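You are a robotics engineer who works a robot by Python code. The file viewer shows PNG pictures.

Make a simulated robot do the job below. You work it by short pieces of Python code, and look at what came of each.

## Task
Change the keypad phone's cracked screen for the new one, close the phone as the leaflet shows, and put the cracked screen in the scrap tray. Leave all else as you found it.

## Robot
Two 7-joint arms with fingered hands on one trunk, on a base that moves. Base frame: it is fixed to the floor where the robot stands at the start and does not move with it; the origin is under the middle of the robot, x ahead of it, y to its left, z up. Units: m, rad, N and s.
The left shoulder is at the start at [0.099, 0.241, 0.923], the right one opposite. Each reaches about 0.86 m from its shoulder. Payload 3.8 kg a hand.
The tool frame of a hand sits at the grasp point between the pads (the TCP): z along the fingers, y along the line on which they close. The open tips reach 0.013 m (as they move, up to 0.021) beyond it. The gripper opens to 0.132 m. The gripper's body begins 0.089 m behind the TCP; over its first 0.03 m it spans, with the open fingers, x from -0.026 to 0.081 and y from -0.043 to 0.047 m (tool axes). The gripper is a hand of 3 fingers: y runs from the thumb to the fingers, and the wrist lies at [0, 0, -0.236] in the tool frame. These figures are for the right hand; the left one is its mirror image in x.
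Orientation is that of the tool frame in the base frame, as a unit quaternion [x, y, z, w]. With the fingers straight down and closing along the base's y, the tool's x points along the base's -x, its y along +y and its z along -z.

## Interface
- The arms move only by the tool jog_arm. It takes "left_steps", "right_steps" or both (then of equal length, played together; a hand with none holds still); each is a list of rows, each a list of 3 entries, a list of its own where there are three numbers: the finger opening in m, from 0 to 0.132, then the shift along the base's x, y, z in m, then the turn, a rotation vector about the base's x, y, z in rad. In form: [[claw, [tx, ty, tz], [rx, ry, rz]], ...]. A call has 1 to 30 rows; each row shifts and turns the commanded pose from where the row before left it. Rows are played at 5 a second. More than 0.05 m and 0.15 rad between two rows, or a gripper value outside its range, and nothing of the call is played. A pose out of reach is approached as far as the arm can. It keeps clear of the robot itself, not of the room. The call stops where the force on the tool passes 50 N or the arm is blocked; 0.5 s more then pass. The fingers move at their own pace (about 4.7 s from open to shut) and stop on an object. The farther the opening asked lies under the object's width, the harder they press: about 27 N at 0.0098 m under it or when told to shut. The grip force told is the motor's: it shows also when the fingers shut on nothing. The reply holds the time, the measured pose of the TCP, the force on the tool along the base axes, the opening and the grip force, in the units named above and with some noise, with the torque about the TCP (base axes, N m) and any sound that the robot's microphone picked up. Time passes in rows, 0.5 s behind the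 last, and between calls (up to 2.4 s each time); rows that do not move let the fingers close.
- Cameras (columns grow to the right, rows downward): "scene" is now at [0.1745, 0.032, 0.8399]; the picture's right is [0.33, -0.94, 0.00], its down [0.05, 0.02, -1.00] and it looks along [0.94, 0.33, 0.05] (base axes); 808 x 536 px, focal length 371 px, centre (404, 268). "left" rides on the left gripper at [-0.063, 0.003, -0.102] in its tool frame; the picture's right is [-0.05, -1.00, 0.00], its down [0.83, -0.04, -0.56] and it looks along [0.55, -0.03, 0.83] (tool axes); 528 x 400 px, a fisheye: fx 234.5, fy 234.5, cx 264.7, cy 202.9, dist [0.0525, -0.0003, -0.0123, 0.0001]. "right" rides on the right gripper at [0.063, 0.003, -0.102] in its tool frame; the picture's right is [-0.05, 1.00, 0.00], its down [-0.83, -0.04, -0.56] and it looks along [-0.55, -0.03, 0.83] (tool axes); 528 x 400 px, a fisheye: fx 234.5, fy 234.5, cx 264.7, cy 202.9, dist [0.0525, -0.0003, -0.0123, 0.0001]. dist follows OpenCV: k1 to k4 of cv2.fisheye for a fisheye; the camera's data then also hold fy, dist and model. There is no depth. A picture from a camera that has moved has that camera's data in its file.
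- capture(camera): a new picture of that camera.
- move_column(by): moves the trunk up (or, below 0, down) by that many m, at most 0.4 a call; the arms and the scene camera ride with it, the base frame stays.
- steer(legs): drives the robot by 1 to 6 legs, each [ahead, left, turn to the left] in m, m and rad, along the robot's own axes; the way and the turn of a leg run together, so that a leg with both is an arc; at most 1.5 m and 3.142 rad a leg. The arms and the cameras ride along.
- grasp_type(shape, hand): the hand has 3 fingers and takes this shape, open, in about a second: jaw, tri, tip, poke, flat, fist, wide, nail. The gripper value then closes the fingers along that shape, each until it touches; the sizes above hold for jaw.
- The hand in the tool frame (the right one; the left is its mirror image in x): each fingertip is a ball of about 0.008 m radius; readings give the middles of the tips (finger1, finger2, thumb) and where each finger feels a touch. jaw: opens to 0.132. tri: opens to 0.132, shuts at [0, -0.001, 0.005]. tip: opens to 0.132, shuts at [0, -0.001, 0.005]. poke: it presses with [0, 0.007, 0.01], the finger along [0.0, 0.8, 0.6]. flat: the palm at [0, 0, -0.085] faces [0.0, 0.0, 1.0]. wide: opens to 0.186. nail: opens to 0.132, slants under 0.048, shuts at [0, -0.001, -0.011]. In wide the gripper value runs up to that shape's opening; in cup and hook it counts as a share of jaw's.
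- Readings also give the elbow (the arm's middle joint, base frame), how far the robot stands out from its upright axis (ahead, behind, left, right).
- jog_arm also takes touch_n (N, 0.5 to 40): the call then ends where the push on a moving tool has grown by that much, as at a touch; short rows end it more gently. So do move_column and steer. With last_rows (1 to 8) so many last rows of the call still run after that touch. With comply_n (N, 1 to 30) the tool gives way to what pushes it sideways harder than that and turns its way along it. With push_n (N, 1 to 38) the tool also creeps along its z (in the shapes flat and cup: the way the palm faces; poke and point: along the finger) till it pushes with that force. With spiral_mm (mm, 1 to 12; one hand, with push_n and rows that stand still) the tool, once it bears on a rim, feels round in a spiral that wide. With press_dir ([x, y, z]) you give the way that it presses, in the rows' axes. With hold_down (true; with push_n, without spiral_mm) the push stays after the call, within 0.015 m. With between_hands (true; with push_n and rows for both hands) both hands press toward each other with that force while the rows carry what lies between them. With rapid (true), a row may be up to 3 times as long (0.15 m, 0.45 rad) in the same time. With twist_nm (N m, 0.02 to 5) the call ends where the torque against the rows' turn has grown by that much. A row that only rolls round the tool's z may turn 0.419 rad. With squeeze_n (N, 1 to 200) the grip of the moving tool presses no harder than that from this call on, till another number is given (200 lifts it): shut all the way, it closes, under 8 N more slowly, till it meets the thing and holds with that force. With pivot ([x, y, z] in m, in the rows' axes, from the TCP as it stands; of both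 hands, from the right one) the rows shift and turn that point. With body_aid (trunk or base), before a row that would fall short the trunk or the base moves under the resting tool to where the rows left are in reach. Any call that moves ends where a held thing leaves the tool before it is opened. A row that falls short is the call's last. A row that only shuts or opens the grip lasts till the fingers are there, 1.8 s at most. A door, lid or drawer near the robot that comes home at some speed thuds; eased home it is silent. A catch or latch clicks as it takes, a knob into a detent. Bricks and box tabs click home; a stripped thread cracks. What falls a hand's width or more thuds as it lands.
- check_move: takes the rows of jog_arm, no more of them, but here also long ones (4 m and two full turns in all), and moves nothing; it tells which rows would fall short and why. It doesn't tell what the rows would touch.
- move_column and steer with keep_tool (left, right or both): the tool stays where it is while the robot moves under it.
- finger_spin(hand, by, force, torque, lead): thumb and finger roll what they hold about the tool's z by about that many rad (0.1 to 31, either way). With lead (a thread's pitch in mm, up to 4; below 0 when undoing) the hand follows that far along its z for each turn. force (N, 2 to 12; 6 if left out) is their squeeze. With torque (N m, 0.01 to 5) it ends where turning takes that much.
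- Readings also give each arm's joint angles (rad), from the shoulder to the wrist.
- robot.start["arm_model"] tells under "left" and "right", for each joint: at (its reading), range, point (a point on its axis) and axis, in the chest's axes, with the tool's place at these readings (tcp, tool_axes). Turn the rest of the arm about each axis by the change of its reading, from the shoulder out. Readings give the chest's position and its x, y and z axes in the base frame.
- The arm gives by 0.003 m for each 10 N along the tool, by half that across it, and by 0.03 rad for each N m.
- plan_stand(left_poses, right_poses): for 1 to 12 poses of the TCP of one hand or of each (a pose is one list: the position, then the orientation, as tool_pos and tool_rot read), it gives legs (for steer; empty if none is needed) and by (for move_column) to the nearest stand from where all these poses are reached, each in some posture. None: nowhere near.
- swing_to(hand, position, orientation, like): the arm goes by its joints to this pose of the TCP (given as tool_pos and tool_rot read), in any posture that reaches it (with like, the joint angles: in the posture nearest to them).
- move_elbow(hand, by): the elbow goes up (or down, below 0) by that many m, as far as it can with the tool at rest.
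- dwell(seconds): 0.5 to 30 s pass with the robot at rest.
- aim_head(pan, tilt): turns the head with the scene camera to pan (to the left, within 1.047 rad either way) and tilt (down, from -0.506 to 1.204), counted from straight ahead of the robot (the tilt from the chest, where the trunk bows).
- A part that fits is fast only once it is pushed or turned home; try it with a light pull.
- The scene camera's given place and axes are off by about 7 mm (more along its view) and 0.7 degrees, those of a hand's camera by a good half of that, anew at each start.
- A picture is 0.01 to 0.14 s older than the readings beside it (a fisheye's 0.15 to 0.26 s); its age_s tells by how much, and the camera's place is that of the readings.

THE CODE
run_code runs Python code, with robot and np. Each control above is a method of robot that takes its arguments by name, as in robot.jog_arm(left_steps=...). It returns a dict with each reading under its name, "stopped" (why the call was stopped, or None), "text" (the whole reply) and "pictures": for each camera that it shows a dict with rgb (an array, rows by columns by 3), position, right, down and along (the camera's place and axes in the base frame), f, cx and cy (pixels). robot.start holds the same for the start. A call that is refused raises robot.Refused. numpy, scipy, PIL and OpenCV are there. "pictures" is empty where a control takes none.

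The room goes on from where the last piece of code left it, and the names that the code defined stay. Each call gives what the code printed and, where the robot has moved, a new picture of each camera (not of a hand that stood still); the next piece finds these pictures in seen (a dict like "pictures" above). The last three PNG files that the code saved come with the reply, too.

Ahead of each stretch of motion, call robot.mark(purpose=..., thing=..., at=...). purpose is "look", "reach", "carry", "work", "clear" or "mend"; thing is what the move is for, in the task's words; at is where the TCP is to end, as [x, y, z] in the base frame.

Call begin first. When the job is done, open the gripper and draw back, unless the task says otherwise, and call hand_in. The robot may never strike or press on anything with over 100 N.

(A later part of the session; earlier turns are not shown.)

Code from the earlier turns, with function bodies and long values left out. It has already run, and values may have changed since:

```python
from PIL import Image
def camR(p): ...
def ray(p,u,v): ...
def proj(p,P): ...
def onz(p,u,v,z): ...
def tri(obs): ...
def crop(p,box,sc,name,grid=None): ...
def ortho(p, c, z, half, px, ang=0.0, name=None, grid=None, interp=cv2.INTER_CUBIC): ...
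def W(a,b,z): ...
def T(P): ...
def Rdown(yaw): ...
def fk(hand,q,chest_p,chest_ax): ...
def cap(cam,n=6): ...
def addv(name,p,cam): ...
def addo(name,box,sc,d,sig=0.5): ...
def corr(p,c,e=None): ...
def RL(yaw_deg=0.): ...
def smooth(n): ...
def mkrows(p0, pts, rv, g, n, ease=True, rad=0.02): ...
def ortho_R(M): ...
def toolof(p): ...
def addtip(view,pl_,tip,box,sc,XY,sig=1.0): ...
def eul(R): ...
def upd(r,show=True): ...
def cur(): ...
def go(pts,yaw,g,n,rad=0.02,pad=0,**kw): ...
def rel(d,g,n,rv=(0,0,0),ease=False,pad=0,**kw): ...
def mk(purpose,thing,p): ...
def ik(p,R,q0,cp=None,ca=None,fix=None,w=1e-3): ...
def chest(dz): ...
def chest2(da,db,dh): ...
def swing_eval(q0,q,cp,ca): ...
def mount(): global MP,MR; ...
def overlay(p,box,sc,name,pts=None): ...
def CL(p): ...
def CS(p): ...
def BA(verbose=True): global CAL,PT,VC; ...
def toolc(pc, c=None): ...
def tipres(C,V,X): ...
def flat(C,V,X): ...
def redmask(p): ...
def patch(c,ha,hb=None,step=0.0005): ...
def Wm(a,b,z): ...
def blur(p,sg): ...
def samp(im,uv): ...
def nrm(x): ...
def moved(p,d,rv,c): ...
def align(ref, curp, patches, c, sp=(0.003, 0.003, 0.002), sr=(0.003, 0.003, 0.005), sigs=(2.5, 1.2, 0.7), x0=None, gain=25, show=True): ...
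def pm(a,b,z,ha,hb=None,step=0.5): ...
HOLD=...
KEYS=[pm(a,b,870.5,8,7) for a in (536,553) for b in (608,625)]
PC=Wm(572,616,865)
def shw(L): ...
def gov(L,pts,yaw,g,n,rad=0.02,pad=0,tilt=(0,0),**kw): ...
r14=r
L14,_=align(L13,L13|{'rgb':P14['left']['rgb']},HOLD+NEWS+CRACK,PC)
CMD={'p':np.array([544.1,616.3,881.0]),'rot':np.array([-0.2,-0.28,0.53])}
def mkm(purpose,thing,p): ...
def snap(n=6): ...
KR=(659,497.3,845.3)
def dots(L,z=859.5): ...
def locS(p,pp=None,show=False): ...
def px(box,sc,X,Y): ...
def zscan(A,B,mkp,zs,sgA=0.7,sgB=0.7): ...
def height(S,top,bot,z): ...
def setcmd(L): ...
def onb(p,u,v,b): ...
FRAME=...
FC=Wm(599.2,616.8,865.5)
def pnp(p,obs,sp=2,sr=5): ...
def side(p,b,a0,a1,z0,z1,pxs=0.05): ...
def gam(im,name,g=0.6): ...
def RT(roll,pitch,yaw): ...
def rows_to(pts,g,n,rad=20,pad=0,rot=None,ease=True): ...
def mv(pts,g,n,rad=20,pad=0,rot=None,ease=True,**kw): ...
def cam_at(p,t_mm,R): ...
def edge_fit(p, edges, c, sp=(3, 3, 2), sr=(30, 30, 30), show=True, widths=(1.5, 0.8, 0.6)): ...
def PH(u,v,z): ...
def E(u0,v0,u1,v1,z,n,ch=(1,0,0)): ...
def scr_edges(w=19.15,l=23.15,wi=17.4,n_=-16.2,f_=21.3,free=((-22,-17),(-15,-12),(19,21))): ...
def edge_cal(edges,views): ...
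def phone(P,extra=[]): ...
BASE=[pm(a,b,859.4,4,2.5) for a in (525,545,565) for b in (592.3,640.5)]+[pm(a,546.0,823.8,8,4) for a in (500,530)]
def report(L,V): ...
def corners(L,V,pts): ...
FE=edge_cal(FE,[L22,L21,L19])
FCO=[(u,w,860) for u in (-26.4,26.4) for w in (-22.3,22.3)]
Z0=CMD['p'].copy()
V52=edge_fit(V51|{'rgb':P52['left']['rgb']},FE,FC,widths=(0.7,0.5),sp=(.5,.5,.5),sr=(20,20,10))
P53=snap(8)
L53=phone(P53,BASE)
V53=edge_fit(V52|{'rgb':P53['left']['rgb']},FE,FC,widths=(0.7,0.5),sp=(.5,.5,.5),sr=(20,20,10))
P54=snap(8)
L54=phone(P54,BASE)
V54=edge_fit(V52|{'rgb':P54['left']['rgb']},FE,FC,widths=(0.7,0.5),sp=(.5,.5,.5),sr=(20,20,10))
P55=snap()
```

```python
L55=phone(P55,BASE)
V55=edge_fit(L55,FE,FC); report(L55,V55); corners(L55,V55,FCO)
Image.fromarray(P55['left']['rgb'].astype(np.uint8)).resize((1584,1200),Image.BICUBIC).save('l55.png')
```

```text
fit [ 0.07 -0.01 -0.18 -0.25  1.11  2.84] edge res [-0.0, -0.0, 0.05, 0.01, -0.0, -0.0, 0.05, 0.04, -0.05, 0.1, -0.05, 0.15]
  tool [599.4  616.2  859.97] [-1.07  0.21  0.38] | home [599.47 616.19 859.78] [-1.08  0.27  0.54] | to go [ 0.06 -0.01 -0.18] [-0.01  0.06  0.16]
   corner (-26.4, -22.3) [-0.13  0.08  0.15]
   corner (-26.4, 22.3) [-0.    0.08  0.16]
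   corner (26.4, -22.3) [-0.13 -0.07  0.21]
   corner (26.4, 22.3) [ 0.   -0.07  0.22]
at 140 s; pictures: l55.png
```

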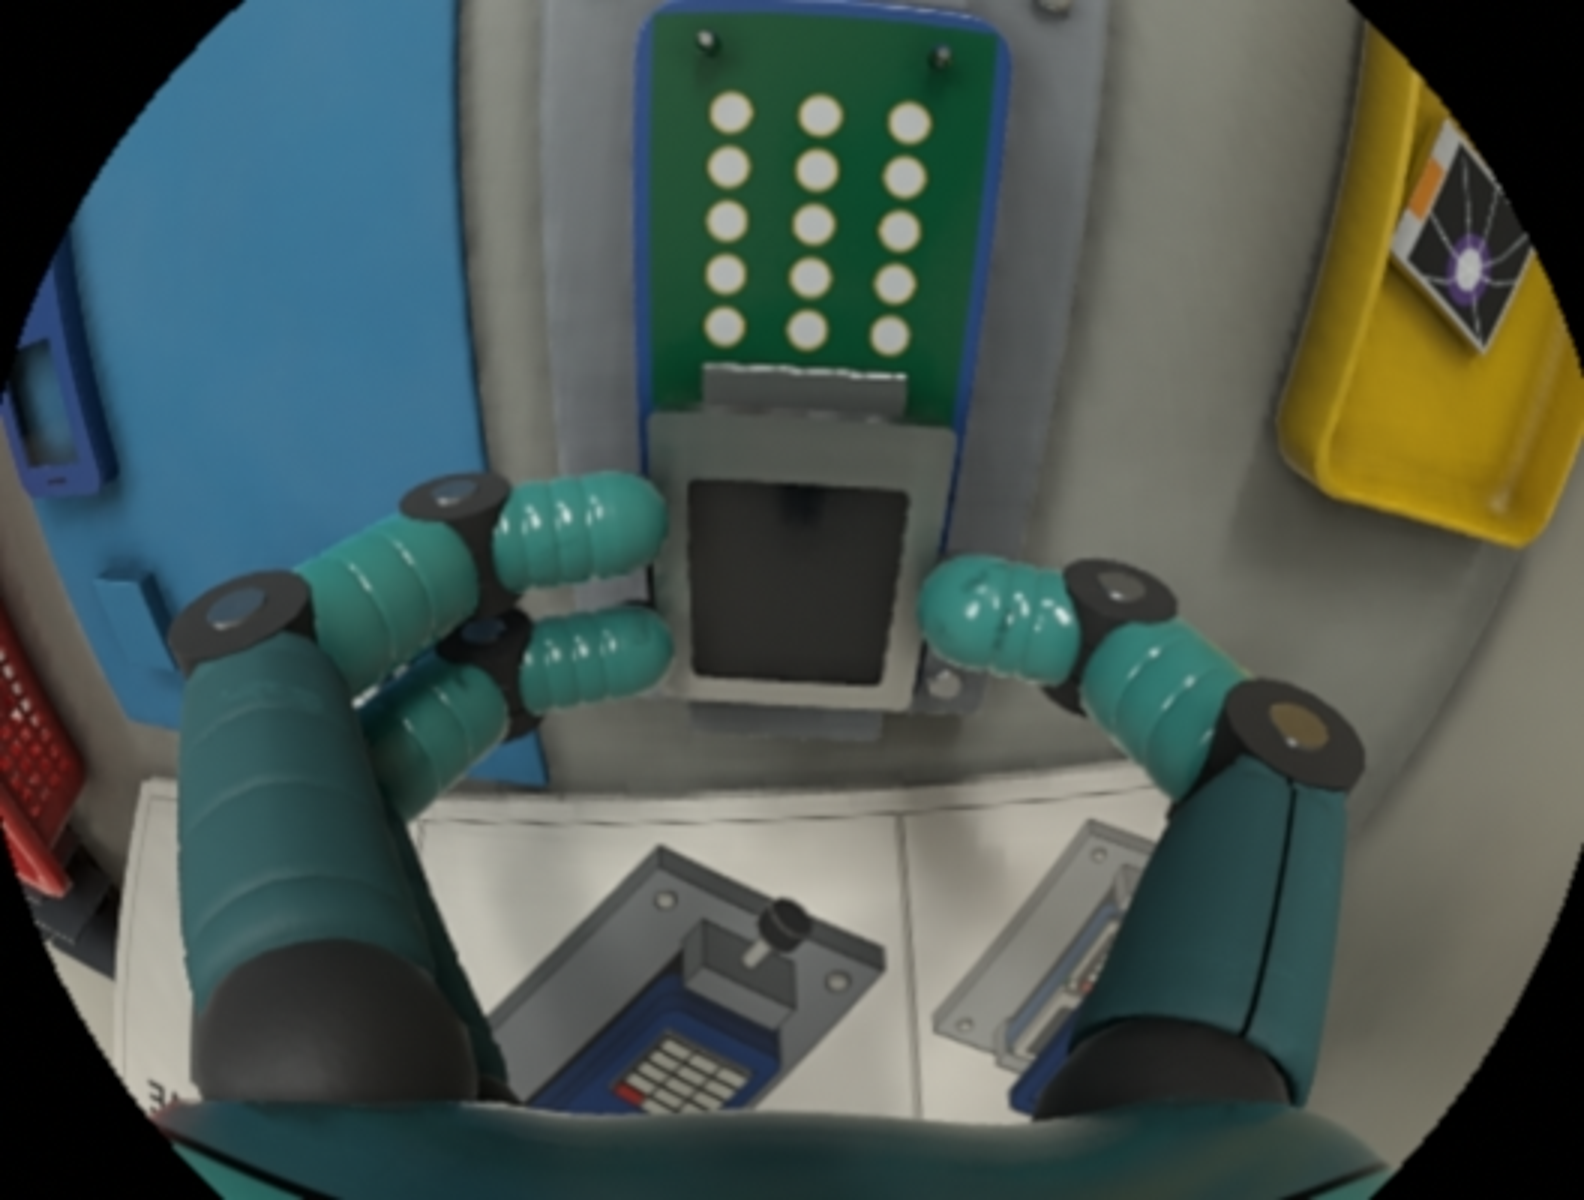

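```python
mkm('clear','screen frame',(606,603,895))
r=mv([Z0+[0.05,0.25,-1.2]],0.047,3,pad=2)
P56a=snap(3)
```

```text
time_s: 142.0 | left_mean force: [0.02, -0.36, 0.01] | left_finger_gap: 0.0478 | left_gripper_force: 0.2 | left_fingertips: [[-0.0119, 0.0316, -0.0103], [0.0114, 0.031, -0.0116], [0.0002, -0.0329, -0.0119]] | left_joint angles: [1.51, 1.567, -1.555, 1.759, -1.433, 1.161, 2.066]
  stopped: None tool(cam) [601.8 616.  860. ] read [601.1 615.1 860.9] rot [-0.98  0.36  0.28] F [-0.1  0.3  0. ] Tq [0.   0.01 0.01] elbow [0.345 0.724 1.211]
at 142 s; pictures: scene, left
```

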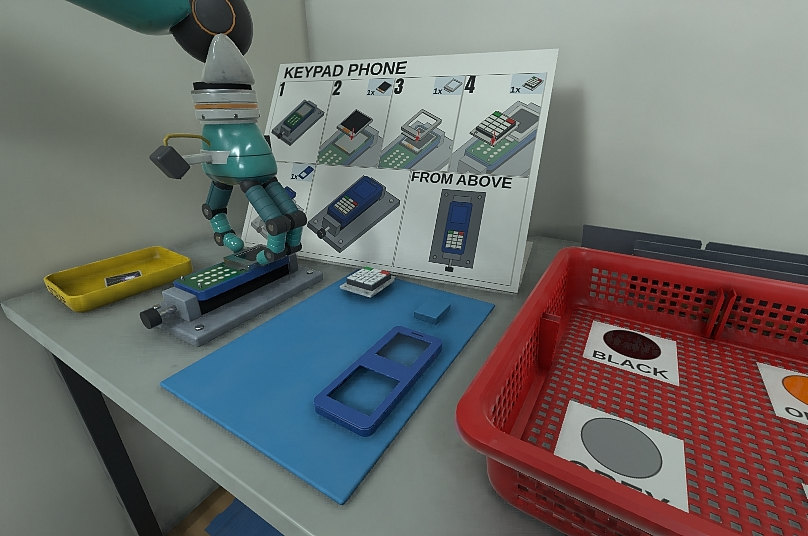

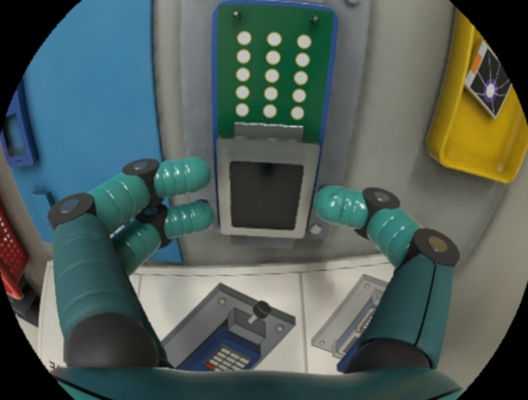

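```python
r=mv([(599.1,616.2,882),(606,603,897)],0.047,6,rad=12,pad=1,rot=(0.1,0.1,0.5))
P56=snap()
L56=phone(P56,BASE)
V56=edge_fit(L56,FE,FC); report(L56,V56); corners(L56,V56,FCO)
crop(P56['scene'],(150,220,300,320),8,'s56.png')
```

```text
time_s: 143.5 | left_finger_gap: 0.0478 | left_gripper_force: 0.2 | left_fingertips: [[-0.0119, 0.0316, -0.0103], [0.0114, 0.031, -0.0116], [0.0002, -0.0329, -0.0119]] | left_joint angles: [1.578, 1.569, -1.513, 1.778, -1.422, 1.269, 2.11]
  stopped: None tool(cam) [607.5 603.6 898.1] read [607.9 603.  899.4] rot [0.06 0.4  0.43] F [ 0.7 -0.1  0.7] Tq [0.03 0.01 0.03] elbow [0.35  0.723 1.221]
   fit [-0.02  0.19  0.13  2.13 -7.29  1.02] edge res [0.0, 0.0, 0.01, 0.05, -0.02, 0.03, 0.05, 0.03, -0.08, -0.08, -0.2, 0.47]
  tool [606.21 603.7  895.46] [0.51 0.31 0.37] | home [605.98 603.83 895.61] [ 0.63 -0.11  0.43] | to go [-0.23  0.13  0.15] [ 0.12 -0.42  0.06]
   corner (-26.4, -22.3) [-0.04 -0.17  0.11]
   corner (-26.4, 22.3) [ 0.   -0.17  0.02]
   corner (26.4, -22.3) [-0.04 -0.23 -0.27]
   corner (26.4, 22.3) [ 0.   -0.23 -0.37]
at 144 s; pictures: scene, left, s56.png
```

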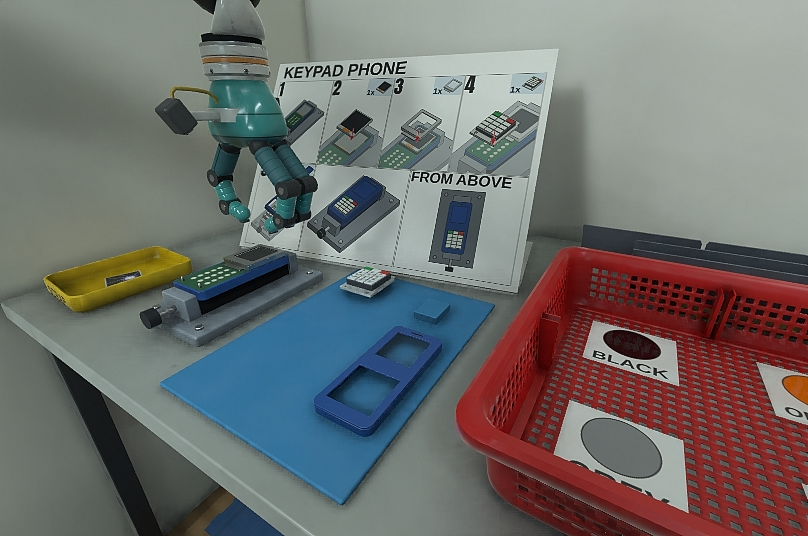

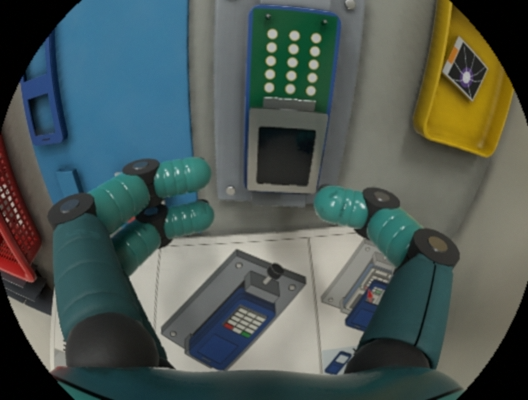

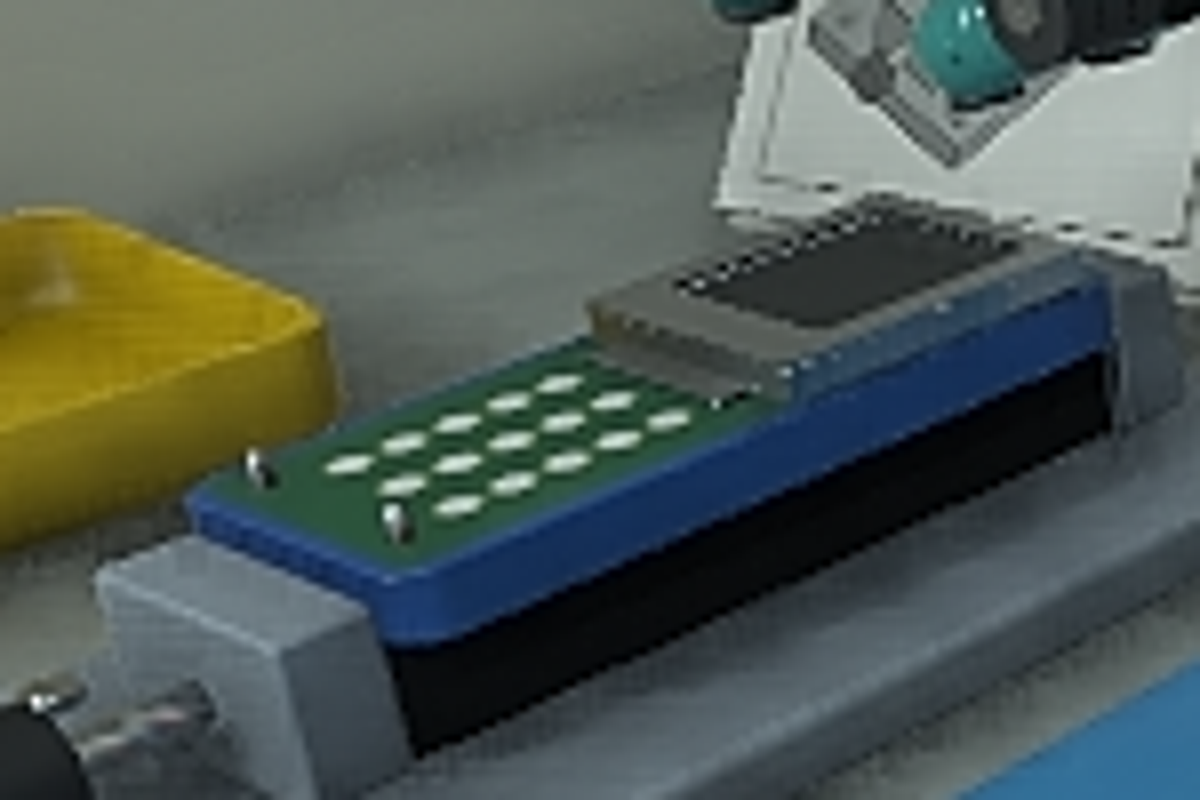

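```python
print(KR)
mkm('reach','keypad',(659,497.3,845.2))
r=upd(robot.grasp_type(shape='jaw',hand='left'))
r=mv([(658.5,497.3,893),(658.5,497.3,860)],0.046,14,rad=28,pad=2)
P57=snap()
L57=CL(P57['left']); shw(L57)
t,R=toolc(L57)
g=cam_at(P57['left'],np.array([544.15,616.3,874.0])+np.array([-0.5,0,14.8]),RT(0.1,0.1,0.5))
V57,x=align(L14,g,KEYS,Wm(545,616.5,870.5),sr=(.01,.01,.02))
report(V57,L14)
Image.fromarray(P57['left']['rgb'].astype(np.uint8)).resize((1584,1200),Image.BICUBIC).save('l57.png')
```

```text
(659, 497.3, 845.3)
time_s: 144.4 | left_finger_gap: 0.125 | left_gripper_force: 0.1 | left_fingertips: [[-0.0122, 0.071, 0.0062], [0.0115, 0.0706, 0.0062], [0.0011, -0.0732, 0.0044]] | left_joint angles: [1.576, 1.569, -1.515, 1.778, -1.422, 1.267, 2.108]
  stopped: None tool(cam) [607.4 603.8 897.5] read [607.8 603.  898.9] rot [0.04 0.43 0.41] F [-0.3  1.  -0.4] Tq [-0.02 -0.01 -0.01] elbow [0.349 0.72  1.222]
time_s: 147.8 | left_mean force: [-0.26, -0.23, -0.36] | left_finger_gap: 0.0451 | left_gripper_force: 0.0 | left_fingertips: [[-0.0116, 0.0318, 0.0058], [0.0115, 0.031, 0.0064], [0.0, -0.0324, 0.0036]] | left_joint angles: [1.614, 1.244, -1.532, 1.658, -1.487, 1.257, 2.325]
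  stopped: None tool(cam) [660.3 495.8 860.6] read [659.2 495.5 861.1] rot [0.03 0.39 0.4 ] F [ 0.9  0.4 -0.2] Tq [0.   0.   0.02] elbow [0.436 0.668 1.189]
   tool [660.27 495.78 860.57] [0.03 0.39 0.4 ]
Traceback (most recent call last):
  File "code79", line 8, in <module>
    g=cam_at(P57['left'],np.array([544.15,616.3,874.0])+np.array([-0.5,0,14.8]),RT(0.1,0.1,0.5))
  File "code58", line 3, in cam_at
    Rn=R@MR; pos=Wm(*t_mm)+R@MP; q=dict(p); q['position']=pos; q['right'],q['down'],q['along']=Rn.T
       ~^~~
ValueError: matmul: Input operand 0 does not have enough dimensions (has 0, gufunc core with signature (n?,k),(k,m?)->(n?,m?) requires 1)
at 148 s; pictures: scene, left
```

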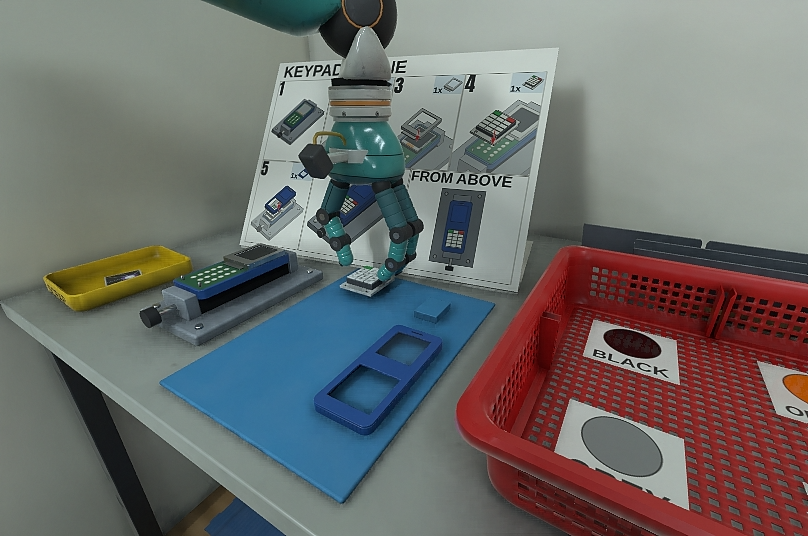

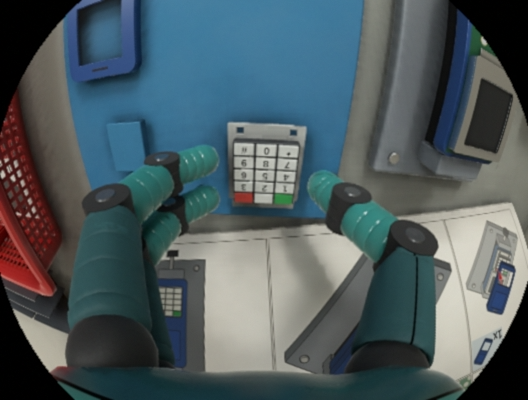

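```python
g=cam_at(P57['left'],np.array([544.15,616.3,874.0])+np.array([-0.5,0,14.8]),RT(0.1,0.1,0.5).as_matrix())
V57,x=align(L14,g,KEYS,Wm(545,616.5,870.5),sr=(.005,.005,.02))
report(V57,L14)
Image.fromarray(P57['left']['rgb'].astype(np.uint8)).resize((1584,1200),Image.BICUBIC).save('l57.png')
Image.fromarray(L14['rgb'].astype(np.uint8)).resize((1584,1200),Image.BICUBIC).save('l14.png')
print(r14['text'])
```

```text
align [-0.64 -0.64 -1.11 -0.47  0.33 -0.06] err [0.37 0.27 0.18 0.17]
  tool [543.01 615.67 887.69] [0.07 0.12 0.5 ] | home [544.18 616.29 874.02] [-0.21 -0.33  0.54] | to go [  1.17   0.61 -13.67] [-0.28 -0.45  0.04]
time_s: 45.2
left_tool_pos: [0.7741, 0.2724, 0.8764]
left_tool_rot: [0.969, -0.247, 0.001, 0.0]
left_wrist_force: [0.0, 0.1, -0.3]
left_mean force: [0.0, -0.08, 0.22]
left_torque: [-0.05, 0.0, 0.0]
left_finger_gap: 0.0349
left_gripper_force: 9.0
left_shape: jaw
left_fingertips: [[-0.0118, 0.0239, 0.005], [0.0124, 0.024, 0.0046], [-0.0001, -0.0247, 0.0033]]
left_touch: [[-0.0118, 0.0177, 0.005], [0.0123, 0.0182, 0.0045], [0.0008, -0.0189, 0.0029]]
left_joint angles: [1.522, 1.733, -1.567, 1.997, -1.484, 1.152, 2.157]
left_elbow: [0.6217, 0.5027, 1.2307]
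right_tool_pos: [0.4298, -0.2037, 1.2009]
right_tool_rot: [0.251, 0.968, 0.0, 0.0]
right_wrist_force: [0.9, 0.0, 0.1]
right_mean force: [0.03, 0.19, 0.05]
right_torque: [0.02, 0.0, 0.01]
right_finger_gap: 0.1318
right_gripper_force: 0.0
right_shape: jaw
right_fingertips: [[0.0122, 0.0749, 0.0047], [-0.0124, 0.0733, 0.0044], [-0.0009, -0.0753, 0.005]]
right_joint angles: [2.299, 1.318, -1.196, 2.025, 2.295, -1.827, -0.222]
right_elbow: [0.2251, -0.3994, 1.3402]
left joints allow a turn about the tool's z of: [5.061, -0.698]
trunk travel left (down, up): [-0.452, 0.03]
robot x, y, heading: [0.2336, 0.1034, -0.506]
stands out: [0.442, 0.28, 0.615, 0.505]
chest position: [0.2398, 0.0962, 1.1568]
chest axes: [[0.8441, -0.4698, -0.2585], [0.4863, 0.8738, 0.0], [0.2259, -0.1257, 0.966]]
head pan, tilt: [0.548, 0.422]
at 148 s; pictures: l57.png, l14.png
```

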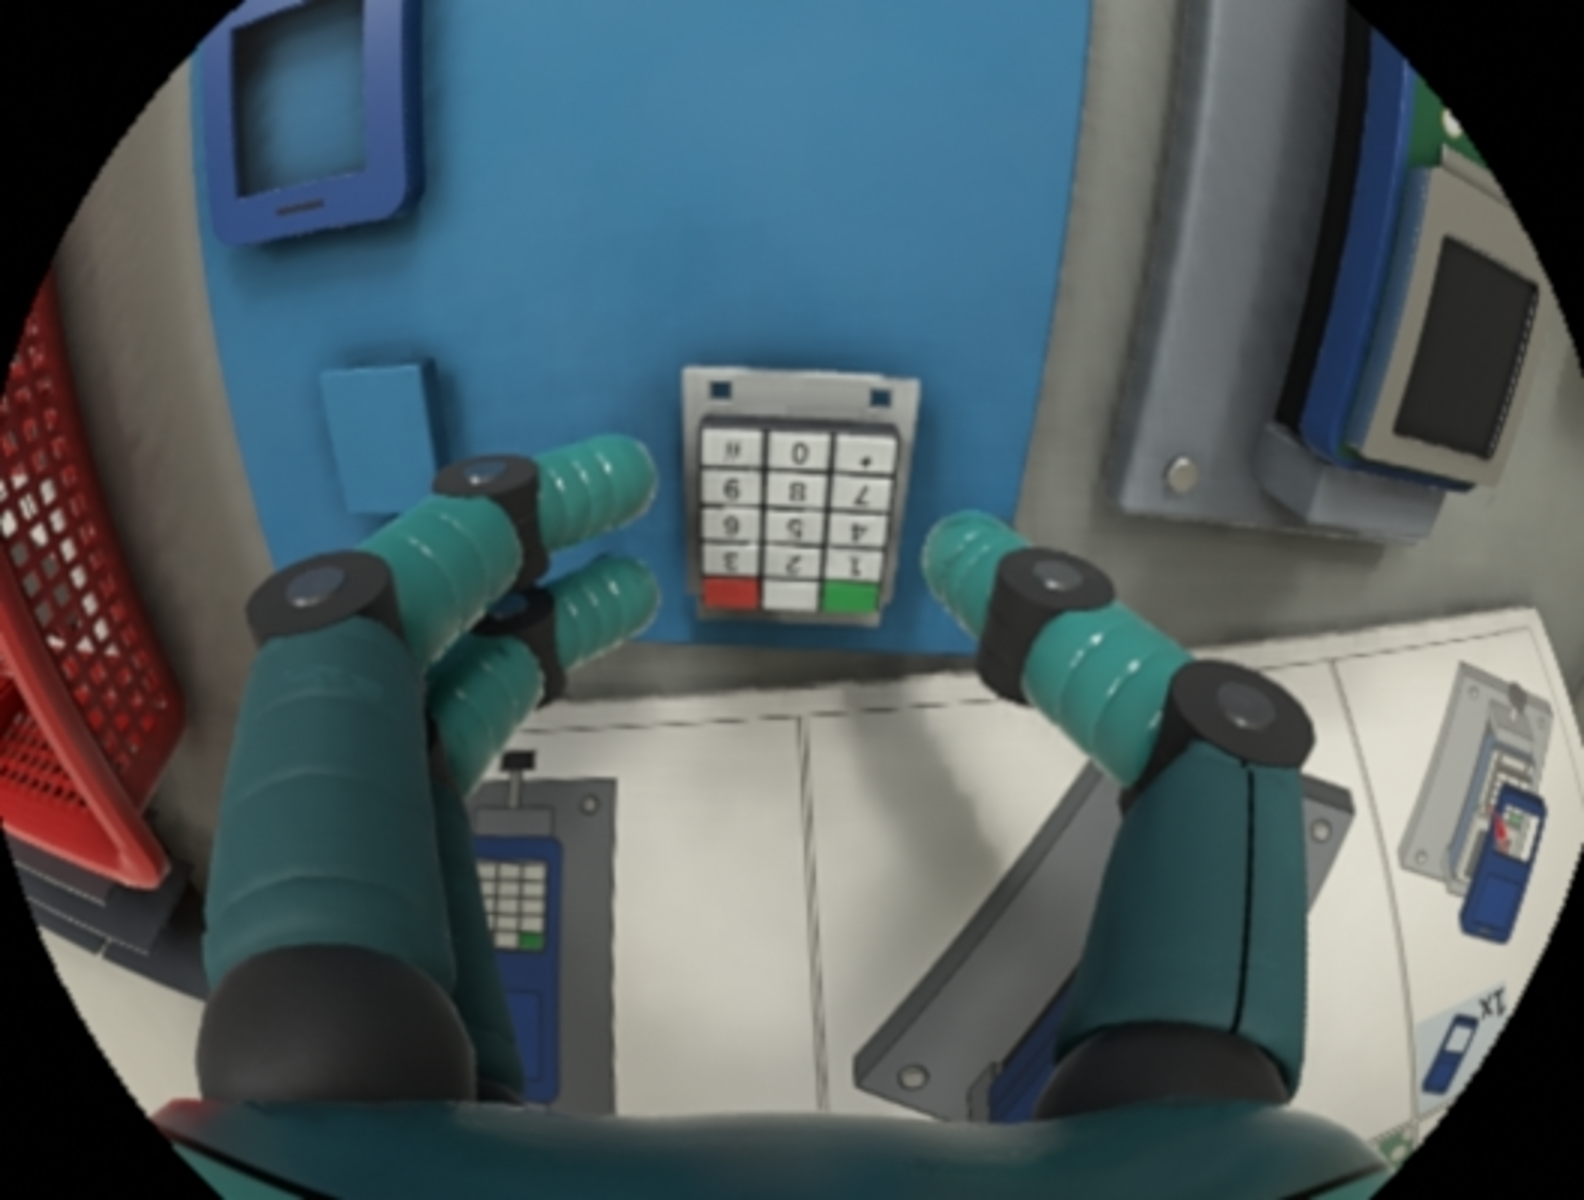

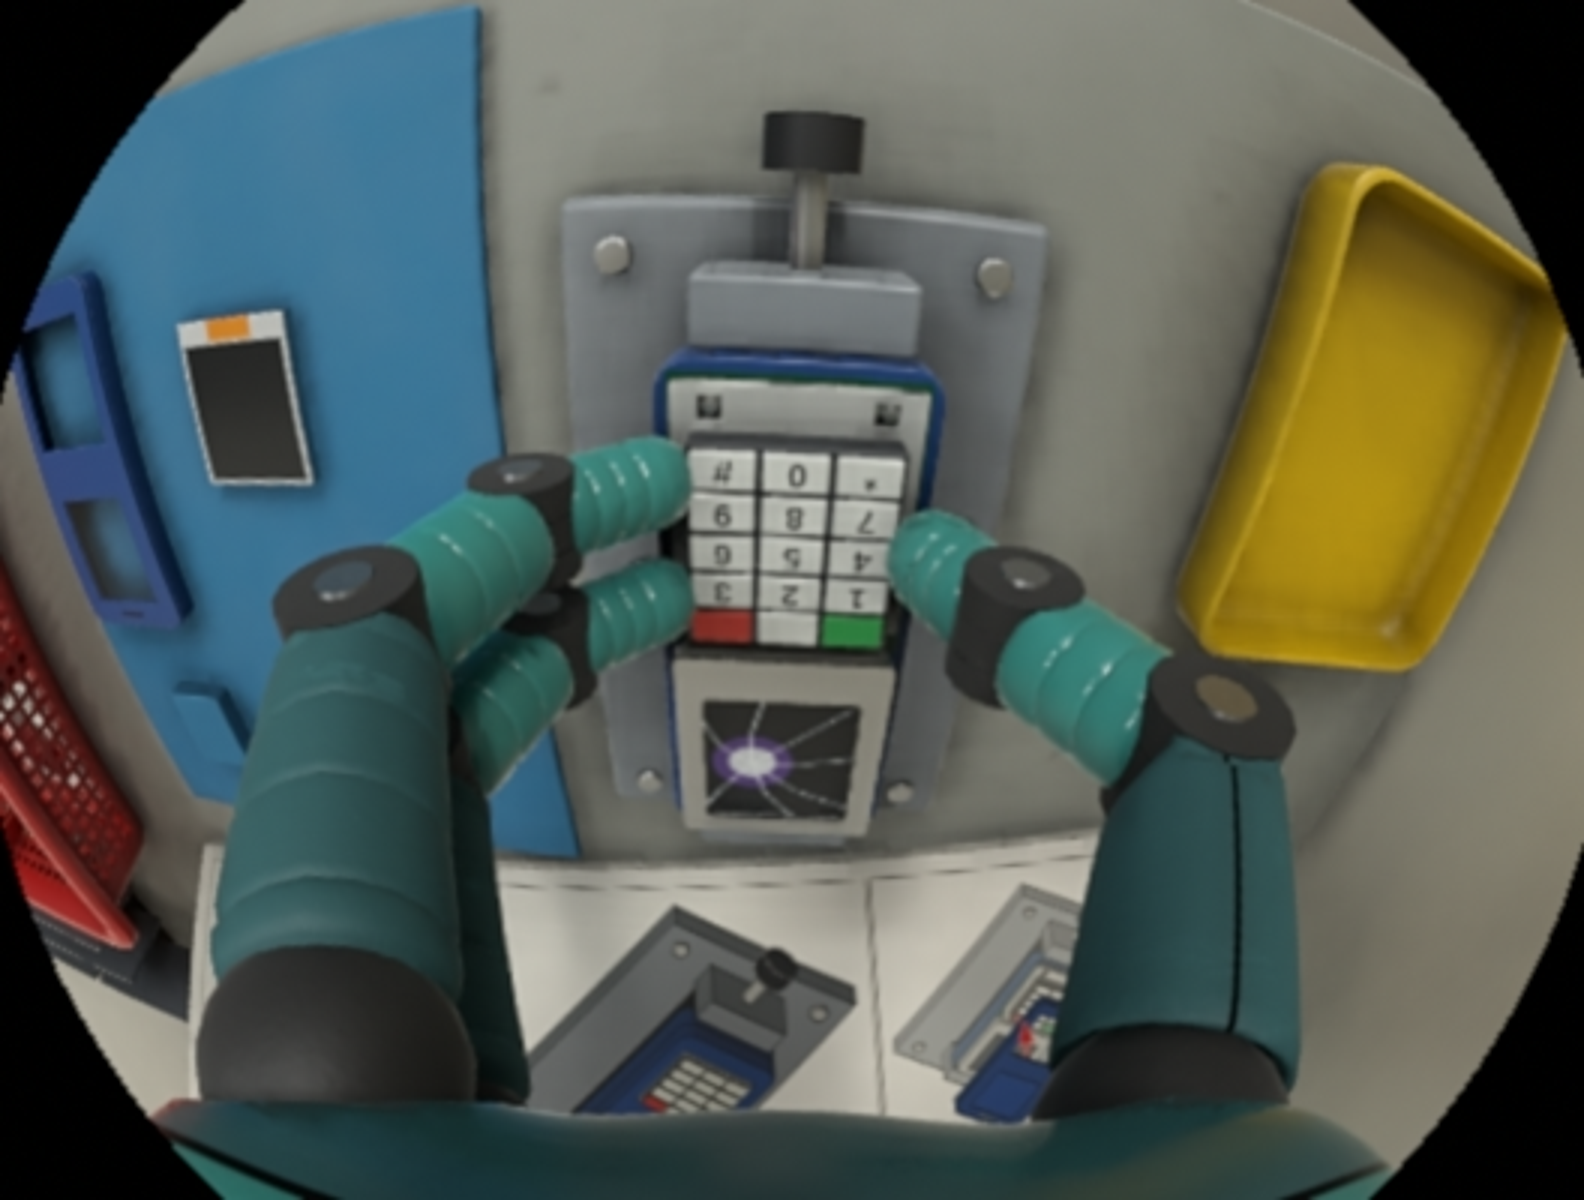

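```python
KG2=CMD['p']+[1.2,0.6,-14.2]
mkm('reach','keypad',KG2)
rows,R1=rows_to([KG2],0.046,4)
rows+= [[0.026,[0,0,0],[0,0,0]]]*4
r=upd(robot.jog_arm(left_steps=rows,squeeze_n=9)); CMD['p']=np.array(KG2)
P58=snap()
V58,x=align(L14,L14|{'rgb':P58['left']['rgb']},KEYS,Wm(545,616.5,870.5),sr=(.02,.02,.02))
report(V58,L14)
```

```text
time_s: 150.4 | left_mean force: [0.18, 0.0, 0.12] | left_finger_gap: 0.0332 | left_gripper_force: 8.9 | left_fingertips: [[-0.0118, 0.0249, 0.0046], [0.012, 0.0242, 0.0049], [0.0004, -0.0241, 0.0047]] | left_touch: [[-0.0118, 0.0192, 0.0059], [0.0107, 0.0195, 0.0067], [0.0007, -0.0185, 0.0053]] | left_joint angles: [1.59, 1.229, -1.538, 1.639, -1.503, 1.232, 2.32]
  stopped: None tool(cam) [660.5 497.  847.3] read [659.9 495.8 846.7] rot [0.16 0.32 0.37] F [0.5 0.3 0.6] Tq [-0.03 -0.01  0.04] elbow [0.435 0.666 1.182]
   align [  0.38   0.24  -1.53 -13.2    8.06 -14.47] err [0.4  0.2  0.24 0.16]
  tool [544.58 616.58 872.5 ] [-0.96  0.14 -0.29] | home [544.18 616.29 874.02] [-0.21 -0.33  0.54] | to go [-0.4  -0.29  1.52] [ 0.76 -0.47  0.83]
at 150 s; pictures: scene, left
```

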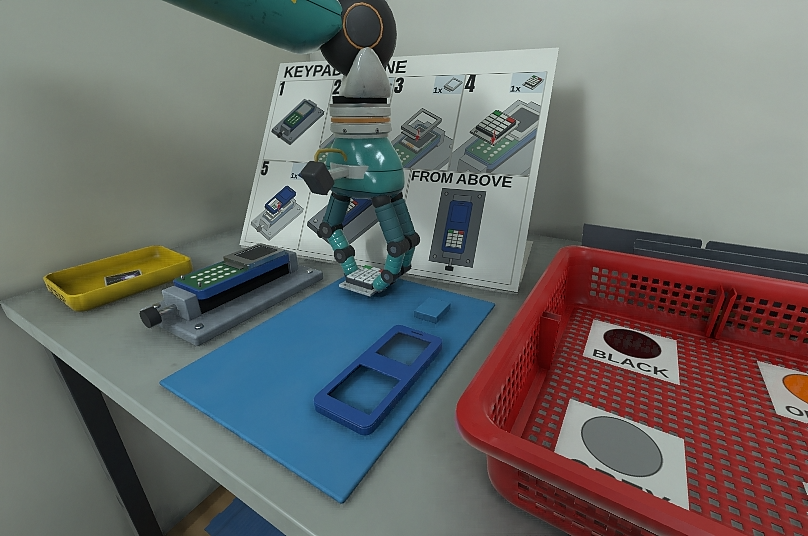

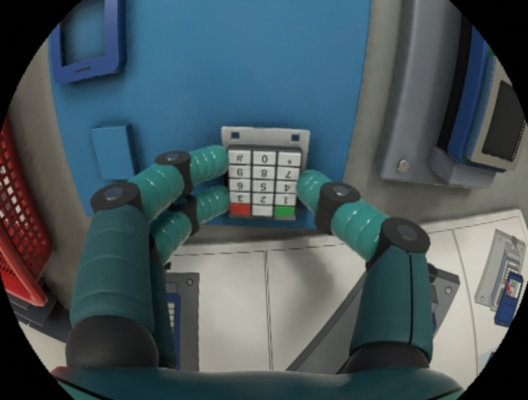

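```python
mkm('carry','keypad',(544.5,616.5,872.5))
r=mv([(KG2[0],KG2[1],895),(544.3,616.4,895),(544.3,616.4,882.5)],0.026,18,rad=22,pad=3)
P59=snap()
V59,x=align(L14,L14|{'rgb':P59['left']['rgb']},KEYS,Wm(545,616.5,870.5),sr=(.02,.02,.02))
L59,_=align(L14,CL(P59['left']),HOLD,PC)
report(L59,V59)
L59b,_=align(L14,CL(P59['left']),HOLD+FRAME,PC)
report(L59b,V59)
Image.fromarray(P59['left']['rgb'].astype(np.uint8)).resize((1584,1200),Image.BICUBIC).save('l59.png')
crop(P59['scene'],(150,220,300,320),8,'s59.png')
for q in HOLD+KEYS+FRAME+BASE: 
    Tq=np.array([T(z) for z in q[[0,-1]]])*1000; print(Tq.round(1).tolist())
```

```text
time_s: 154.7 | left_mean force: [-0.21, 0.08, -0.09] | left_finger_gap: 0.0331 | left_gripper_force: 8.6 | left_fingertips: [[-0.0118, 0.0249, 0.0046], [0.012, 0.0242, 0.0049], [0.0004, -0.0241, 0.0047]] | left_touch: [[-0.0123, 0.0188, 0.0062], [0.0106, 0.0185, 0.0073], [-0.0002, -0.0195, 0.0052]] | left_joint angles: [1.492, 1.737, -1.513, 1.995, -1.471, 1.185, 2.149]
  stopped: None tool(cam) [546.4 615.2 883.6] read [545.1 616.1 883.8] rot [0.15 0.47 0.41] F [ 0.   0.6 -0.5] Tq [-0.04 -0.02 -0.01] elbow [0.3   0.74  1.234]
   align [  0.31   0.18  -1.39 -15.01   3.35 -14.94] err [0.38 0.26 0.27 0.18]
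   align [-2.45  1.44 -2.76 -2.34 -0.16  1.29] err [0.4  0.26 0.14 0.2  0.21 0.15 0.1  0.28]
  tool [543.95 616.69 880.84] [0.02 0.46 0.48] | home [544.5  616.54 872.64] [-1.07 -0.13 -0.31] | to go [ 0.55 -0.15 -8.2 ] [-1.09 -0.59 -0.8 ]
   align [-2.54  1.42 -2.26 -0.94 -3.9   1.15] err [0.38 0.26 0.14 0.22 0.22 0.15 0.1  0.28 0.13 0.18 0.11 0.14 0.16 0.07
 0.13 0.07 1.52 1.36]
  tool [543.78 616.64 881.23] [0.1  0.24 0.48] | home [544.5  616.54 872.64] [-1.07 -0.13 -0.31] | to go [ 0.72 -0.11 -8.6 ] [-1.16 -0.37 -0.79]
[[493.0, 648.1, 832.8], [505.0, 660.1, 832.8]]
[[493.7, 572.0, 833.0], [505.7, 584.0, 833.0]]
[[484.3, 562.3, 830.5], [494.3, 572.3, 830.5]]
[[483.0, 659.2, 830.5], [493.0, 669.2, 830.5]]
[[499.0, 593.3, 855.0], [506.0, 600.3, 855.0]]
[[498.5, 631.9, 855.0], [505.5, 638.9, 855.0]]
[[482.0, 541.5, 823.8], [498.0, 549.5, 823.8]]
[[517.0, 541.8, 823.8], [533.0, 549.8, 823.8]]
[[528.0, 601.0, 870.5], [544.0, 615.0, 870.5]]
[[528.0, 618.0, 870.5], [544.0, 632.0, 870.5]]
[[545.0, 601.0, 870.5], [561.0, 615.0, 870.5]]
[[545.0, 618.0, 870.5], [561.0, 632.0, 870.5]]
[[580.1, 596.8, 865.5], [586.1, 602.8, 865.5]]
[[580.1, 630.3, 865.5], [586.1, 636.3, 865.5]]
[[616.8, 596.8, 865.5], [622.8, 602.8, 865.5]]
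[[616.8, 630.3, 865.5], [622.8, 636.3, 865.5]]
[[622.7, 593.2, 865.5], [628.2, 598.7, 865.5]]
[[622.7, 614.2, 865.5], [628.2, 619.7, 865.5]]
[[622.7, 635.2, 865.5], [628.2, 640.7, 865.5]]
[[580.3, 617.0, 865.5], [586.3, 627.0, 865.5]]
[[565.2, 600.0, 860.3], [570.2, 605.0, 860.3]]
[[565.2, 628.0, 860.3], [570.2, 633.0, 860.3]]
[[521.0, 589.8, 859.4], [529.0, 594.8, 859.4]]
[[521.0, 638.0, 859.4], [529.0, 643.0, 859.4]]
[[541.0, 589.8, 859.4], [549.0, 594.8, 859.4]]
[[541.0, 638.0, 859.4], [549.0, 643.0, 859.4]]
[[561.0, 589.8, 859.4], [569.0, 594.8, 859.4]]
[[561.0, 638.0, 859.4], [569.0, 643.0, 859.4]]
[[492.0, 542.0, 823.8], [508.0, 550.0, 823.8]]
[[522.0, 542.0, 823.8], [538.0, 550.0, 823.8]]
at 155 s; pictures: scene, left, l59.png, s59.png
```

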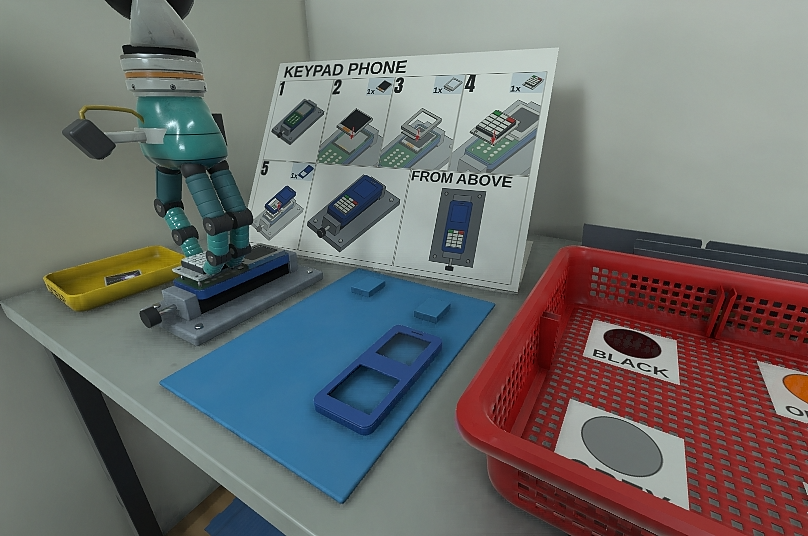

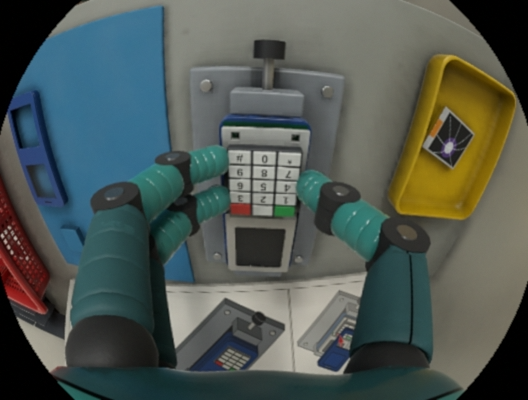

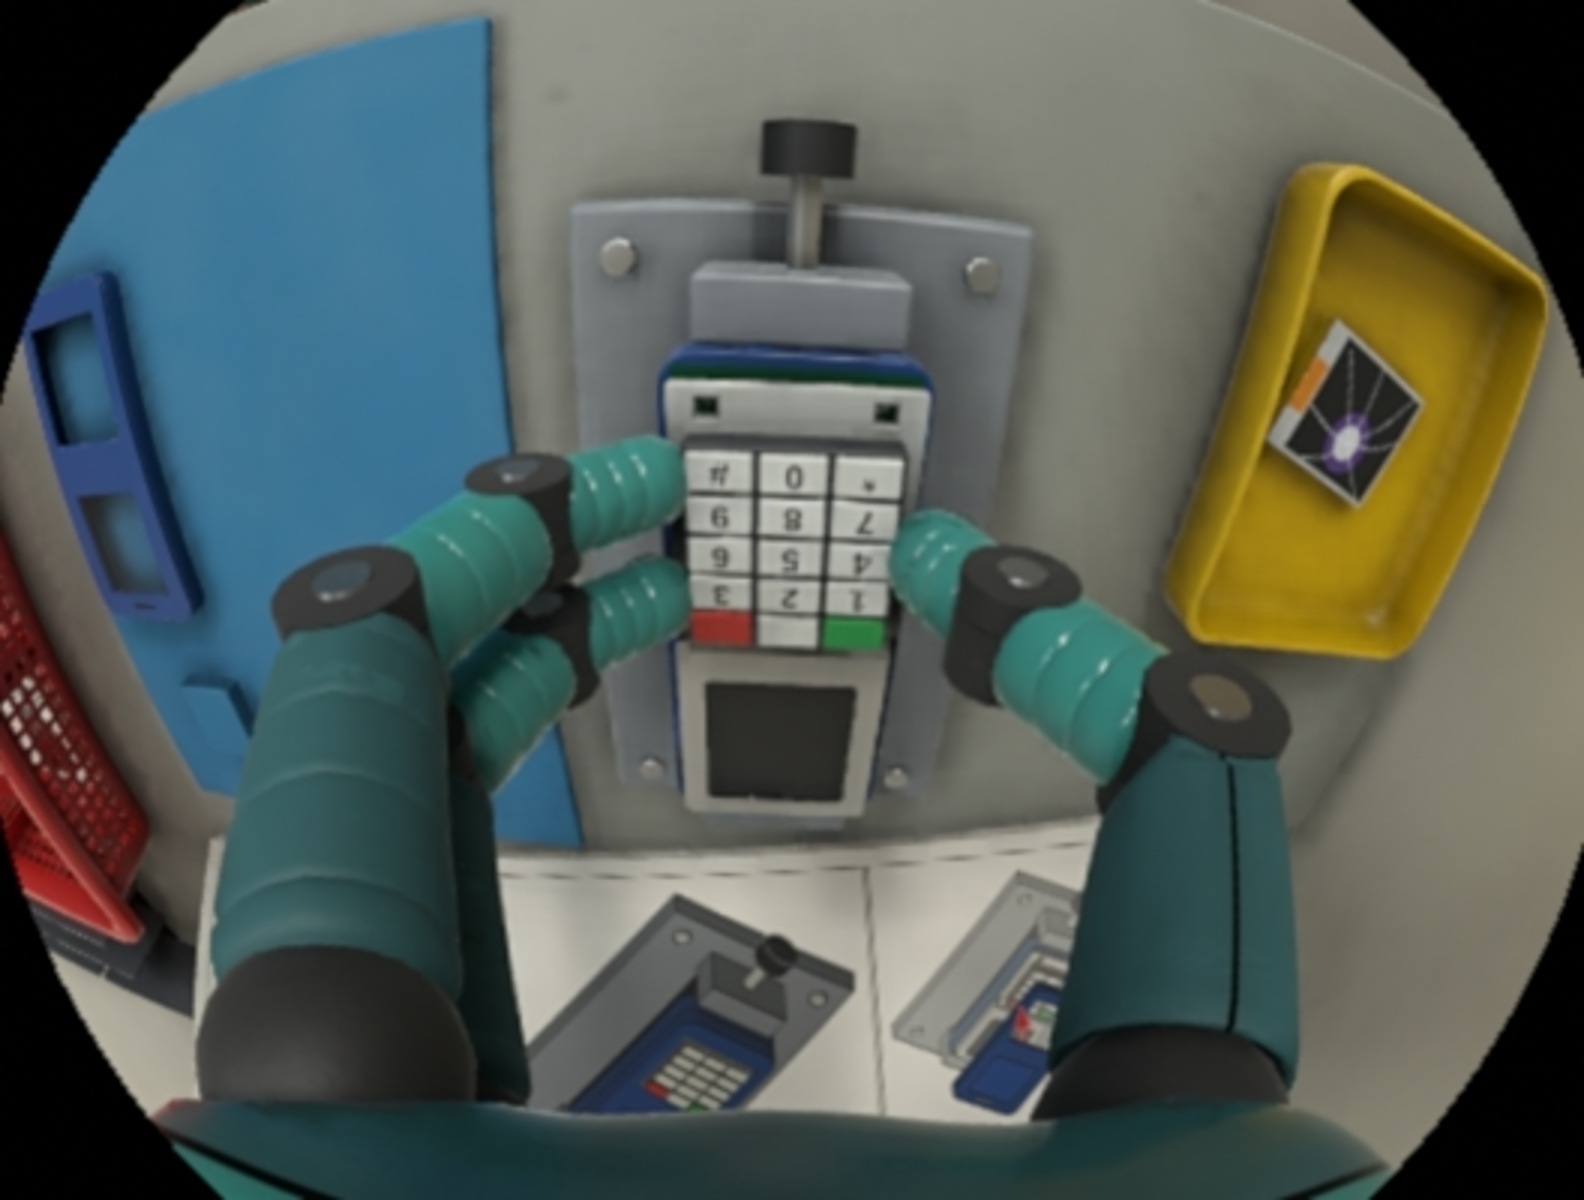

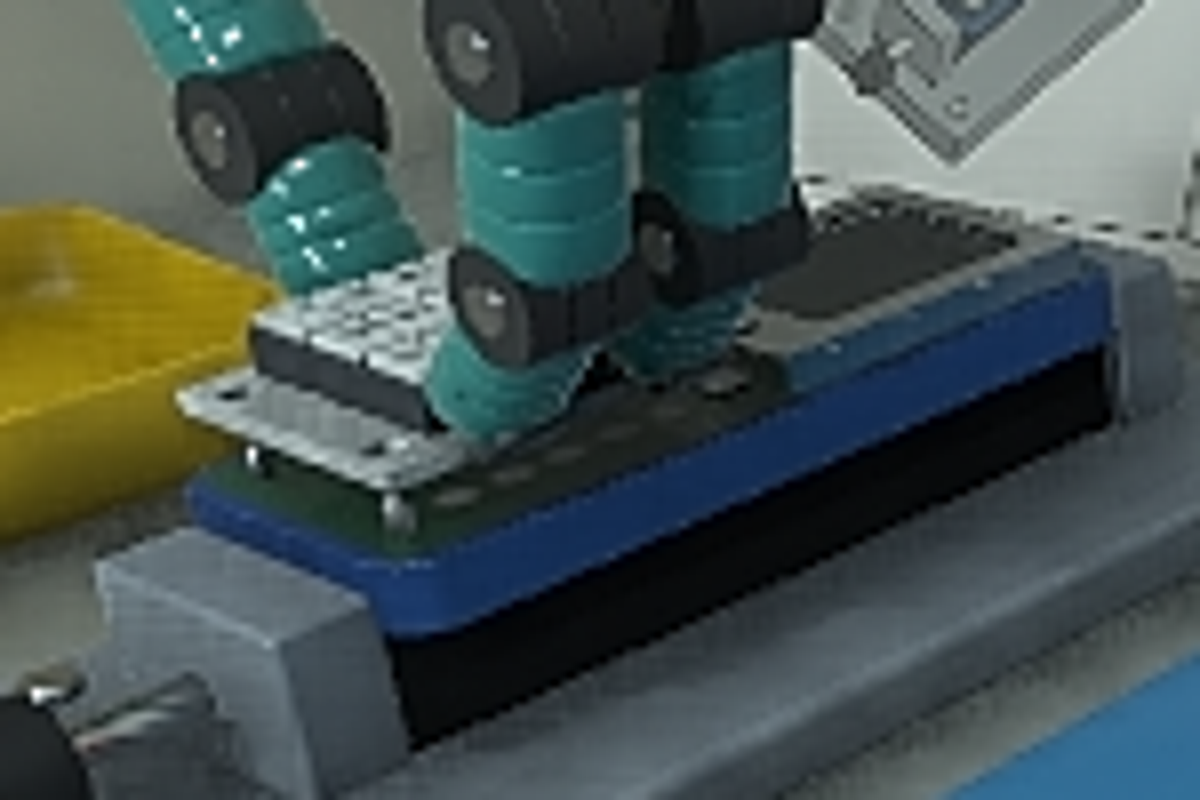

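```python
c0=CMD['p'].copy()
r=mv([c0+[0.6,-0.12,-1.8],c0+[0.6,-0.12,-7.8]],0.026,6,rad=1,pad=3,rot=(-0.8,-0.2,-0.3),touch_n=3)
P60=snap()
def keyrep(P):
    V,x=align(L14,L14|{'rgb':P['left']['rgb']},KEYS,Wm(545,616.5,870.5),sr=(.02,.02,.02))
    L,_=align(L14,CL(P['left']),HOLD+FRAME[:8],PC,show=False)
    report(L,V); corners(L,V,[(-80,-20,861),(-80,20,861),(-28,-20,861),(-28,20,861)]); return L,V
L60,V60=keyrep(P60)
Image.fromarray(P60['left']['rgb'].astype(np.uint8)).resize((1584,1200),Image.BICUBIC).save('l60.png')
crop(P60['scene'],(150,220,300,320),8,'s60.png')
```

```text
time_s: 156.4 | left_finger_gap: 0.0331 | left_gripper_force: 8.8 | left_fingertips: [[-0.0118, 0.0249, 0.0046], [0.012, 0.0242, 0.0049], [0.0004, -0.0241, 0.0047]] | left_touch: [[-0.0114, 0.0186, 0.0059], [0.011, 0.0195, 0.0066], [-0.0005, -0.0185, 0.0049]] | left_joint angles: [1.478, 1.738, -1.513, 1.99, -1.468, 1.159, 2.128] | stopped in row 6 (left hand): the force on the tool changed by as much as was asked; the commanded pose now lies on the row's line, as far along as the tool got
  stopped: stopped in row 6 (left hand): the force on the tool changed by as much as was asked; the commanded pose now lies on the row's line, as far along as the tool got tool(cam) [545.4 615.8 878.4] read [546.1 616.3 877.4] rot [-0.57 -0.06 -0.2 ] F [ 0.5 -0.2 -1. ] Tq [-0.03 -0.04 -0.01] elbow [0.297 0.74  1.231]
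  !! ended early, tracked pose needs resetting
   align [  0.32   0.13  -1.27 -17.95  -8.35 -11.88] err [0.34 0.28 0.25 0.17]
  tool [545.02 616.5  876.35] [-0.76 -0.3  -0.06] | home [544.47 616.49 872.74] [-1.24 -0.8  -0.14] | to go [-0.56 -0.01 -3.61] [-0.48 -0.5  -0.07]
   corner (-80, -20) [0.48 0.08 3.66]
   corner (-80, 20) [0.43 0.08 3.99]
   corner (-28, -20) [0.48 0.15 3.2 ]
   corner (-28, 20) [0.43 0.14 3.54]
at 156 s; pictures: scene, left, l60.png, s60.png
```

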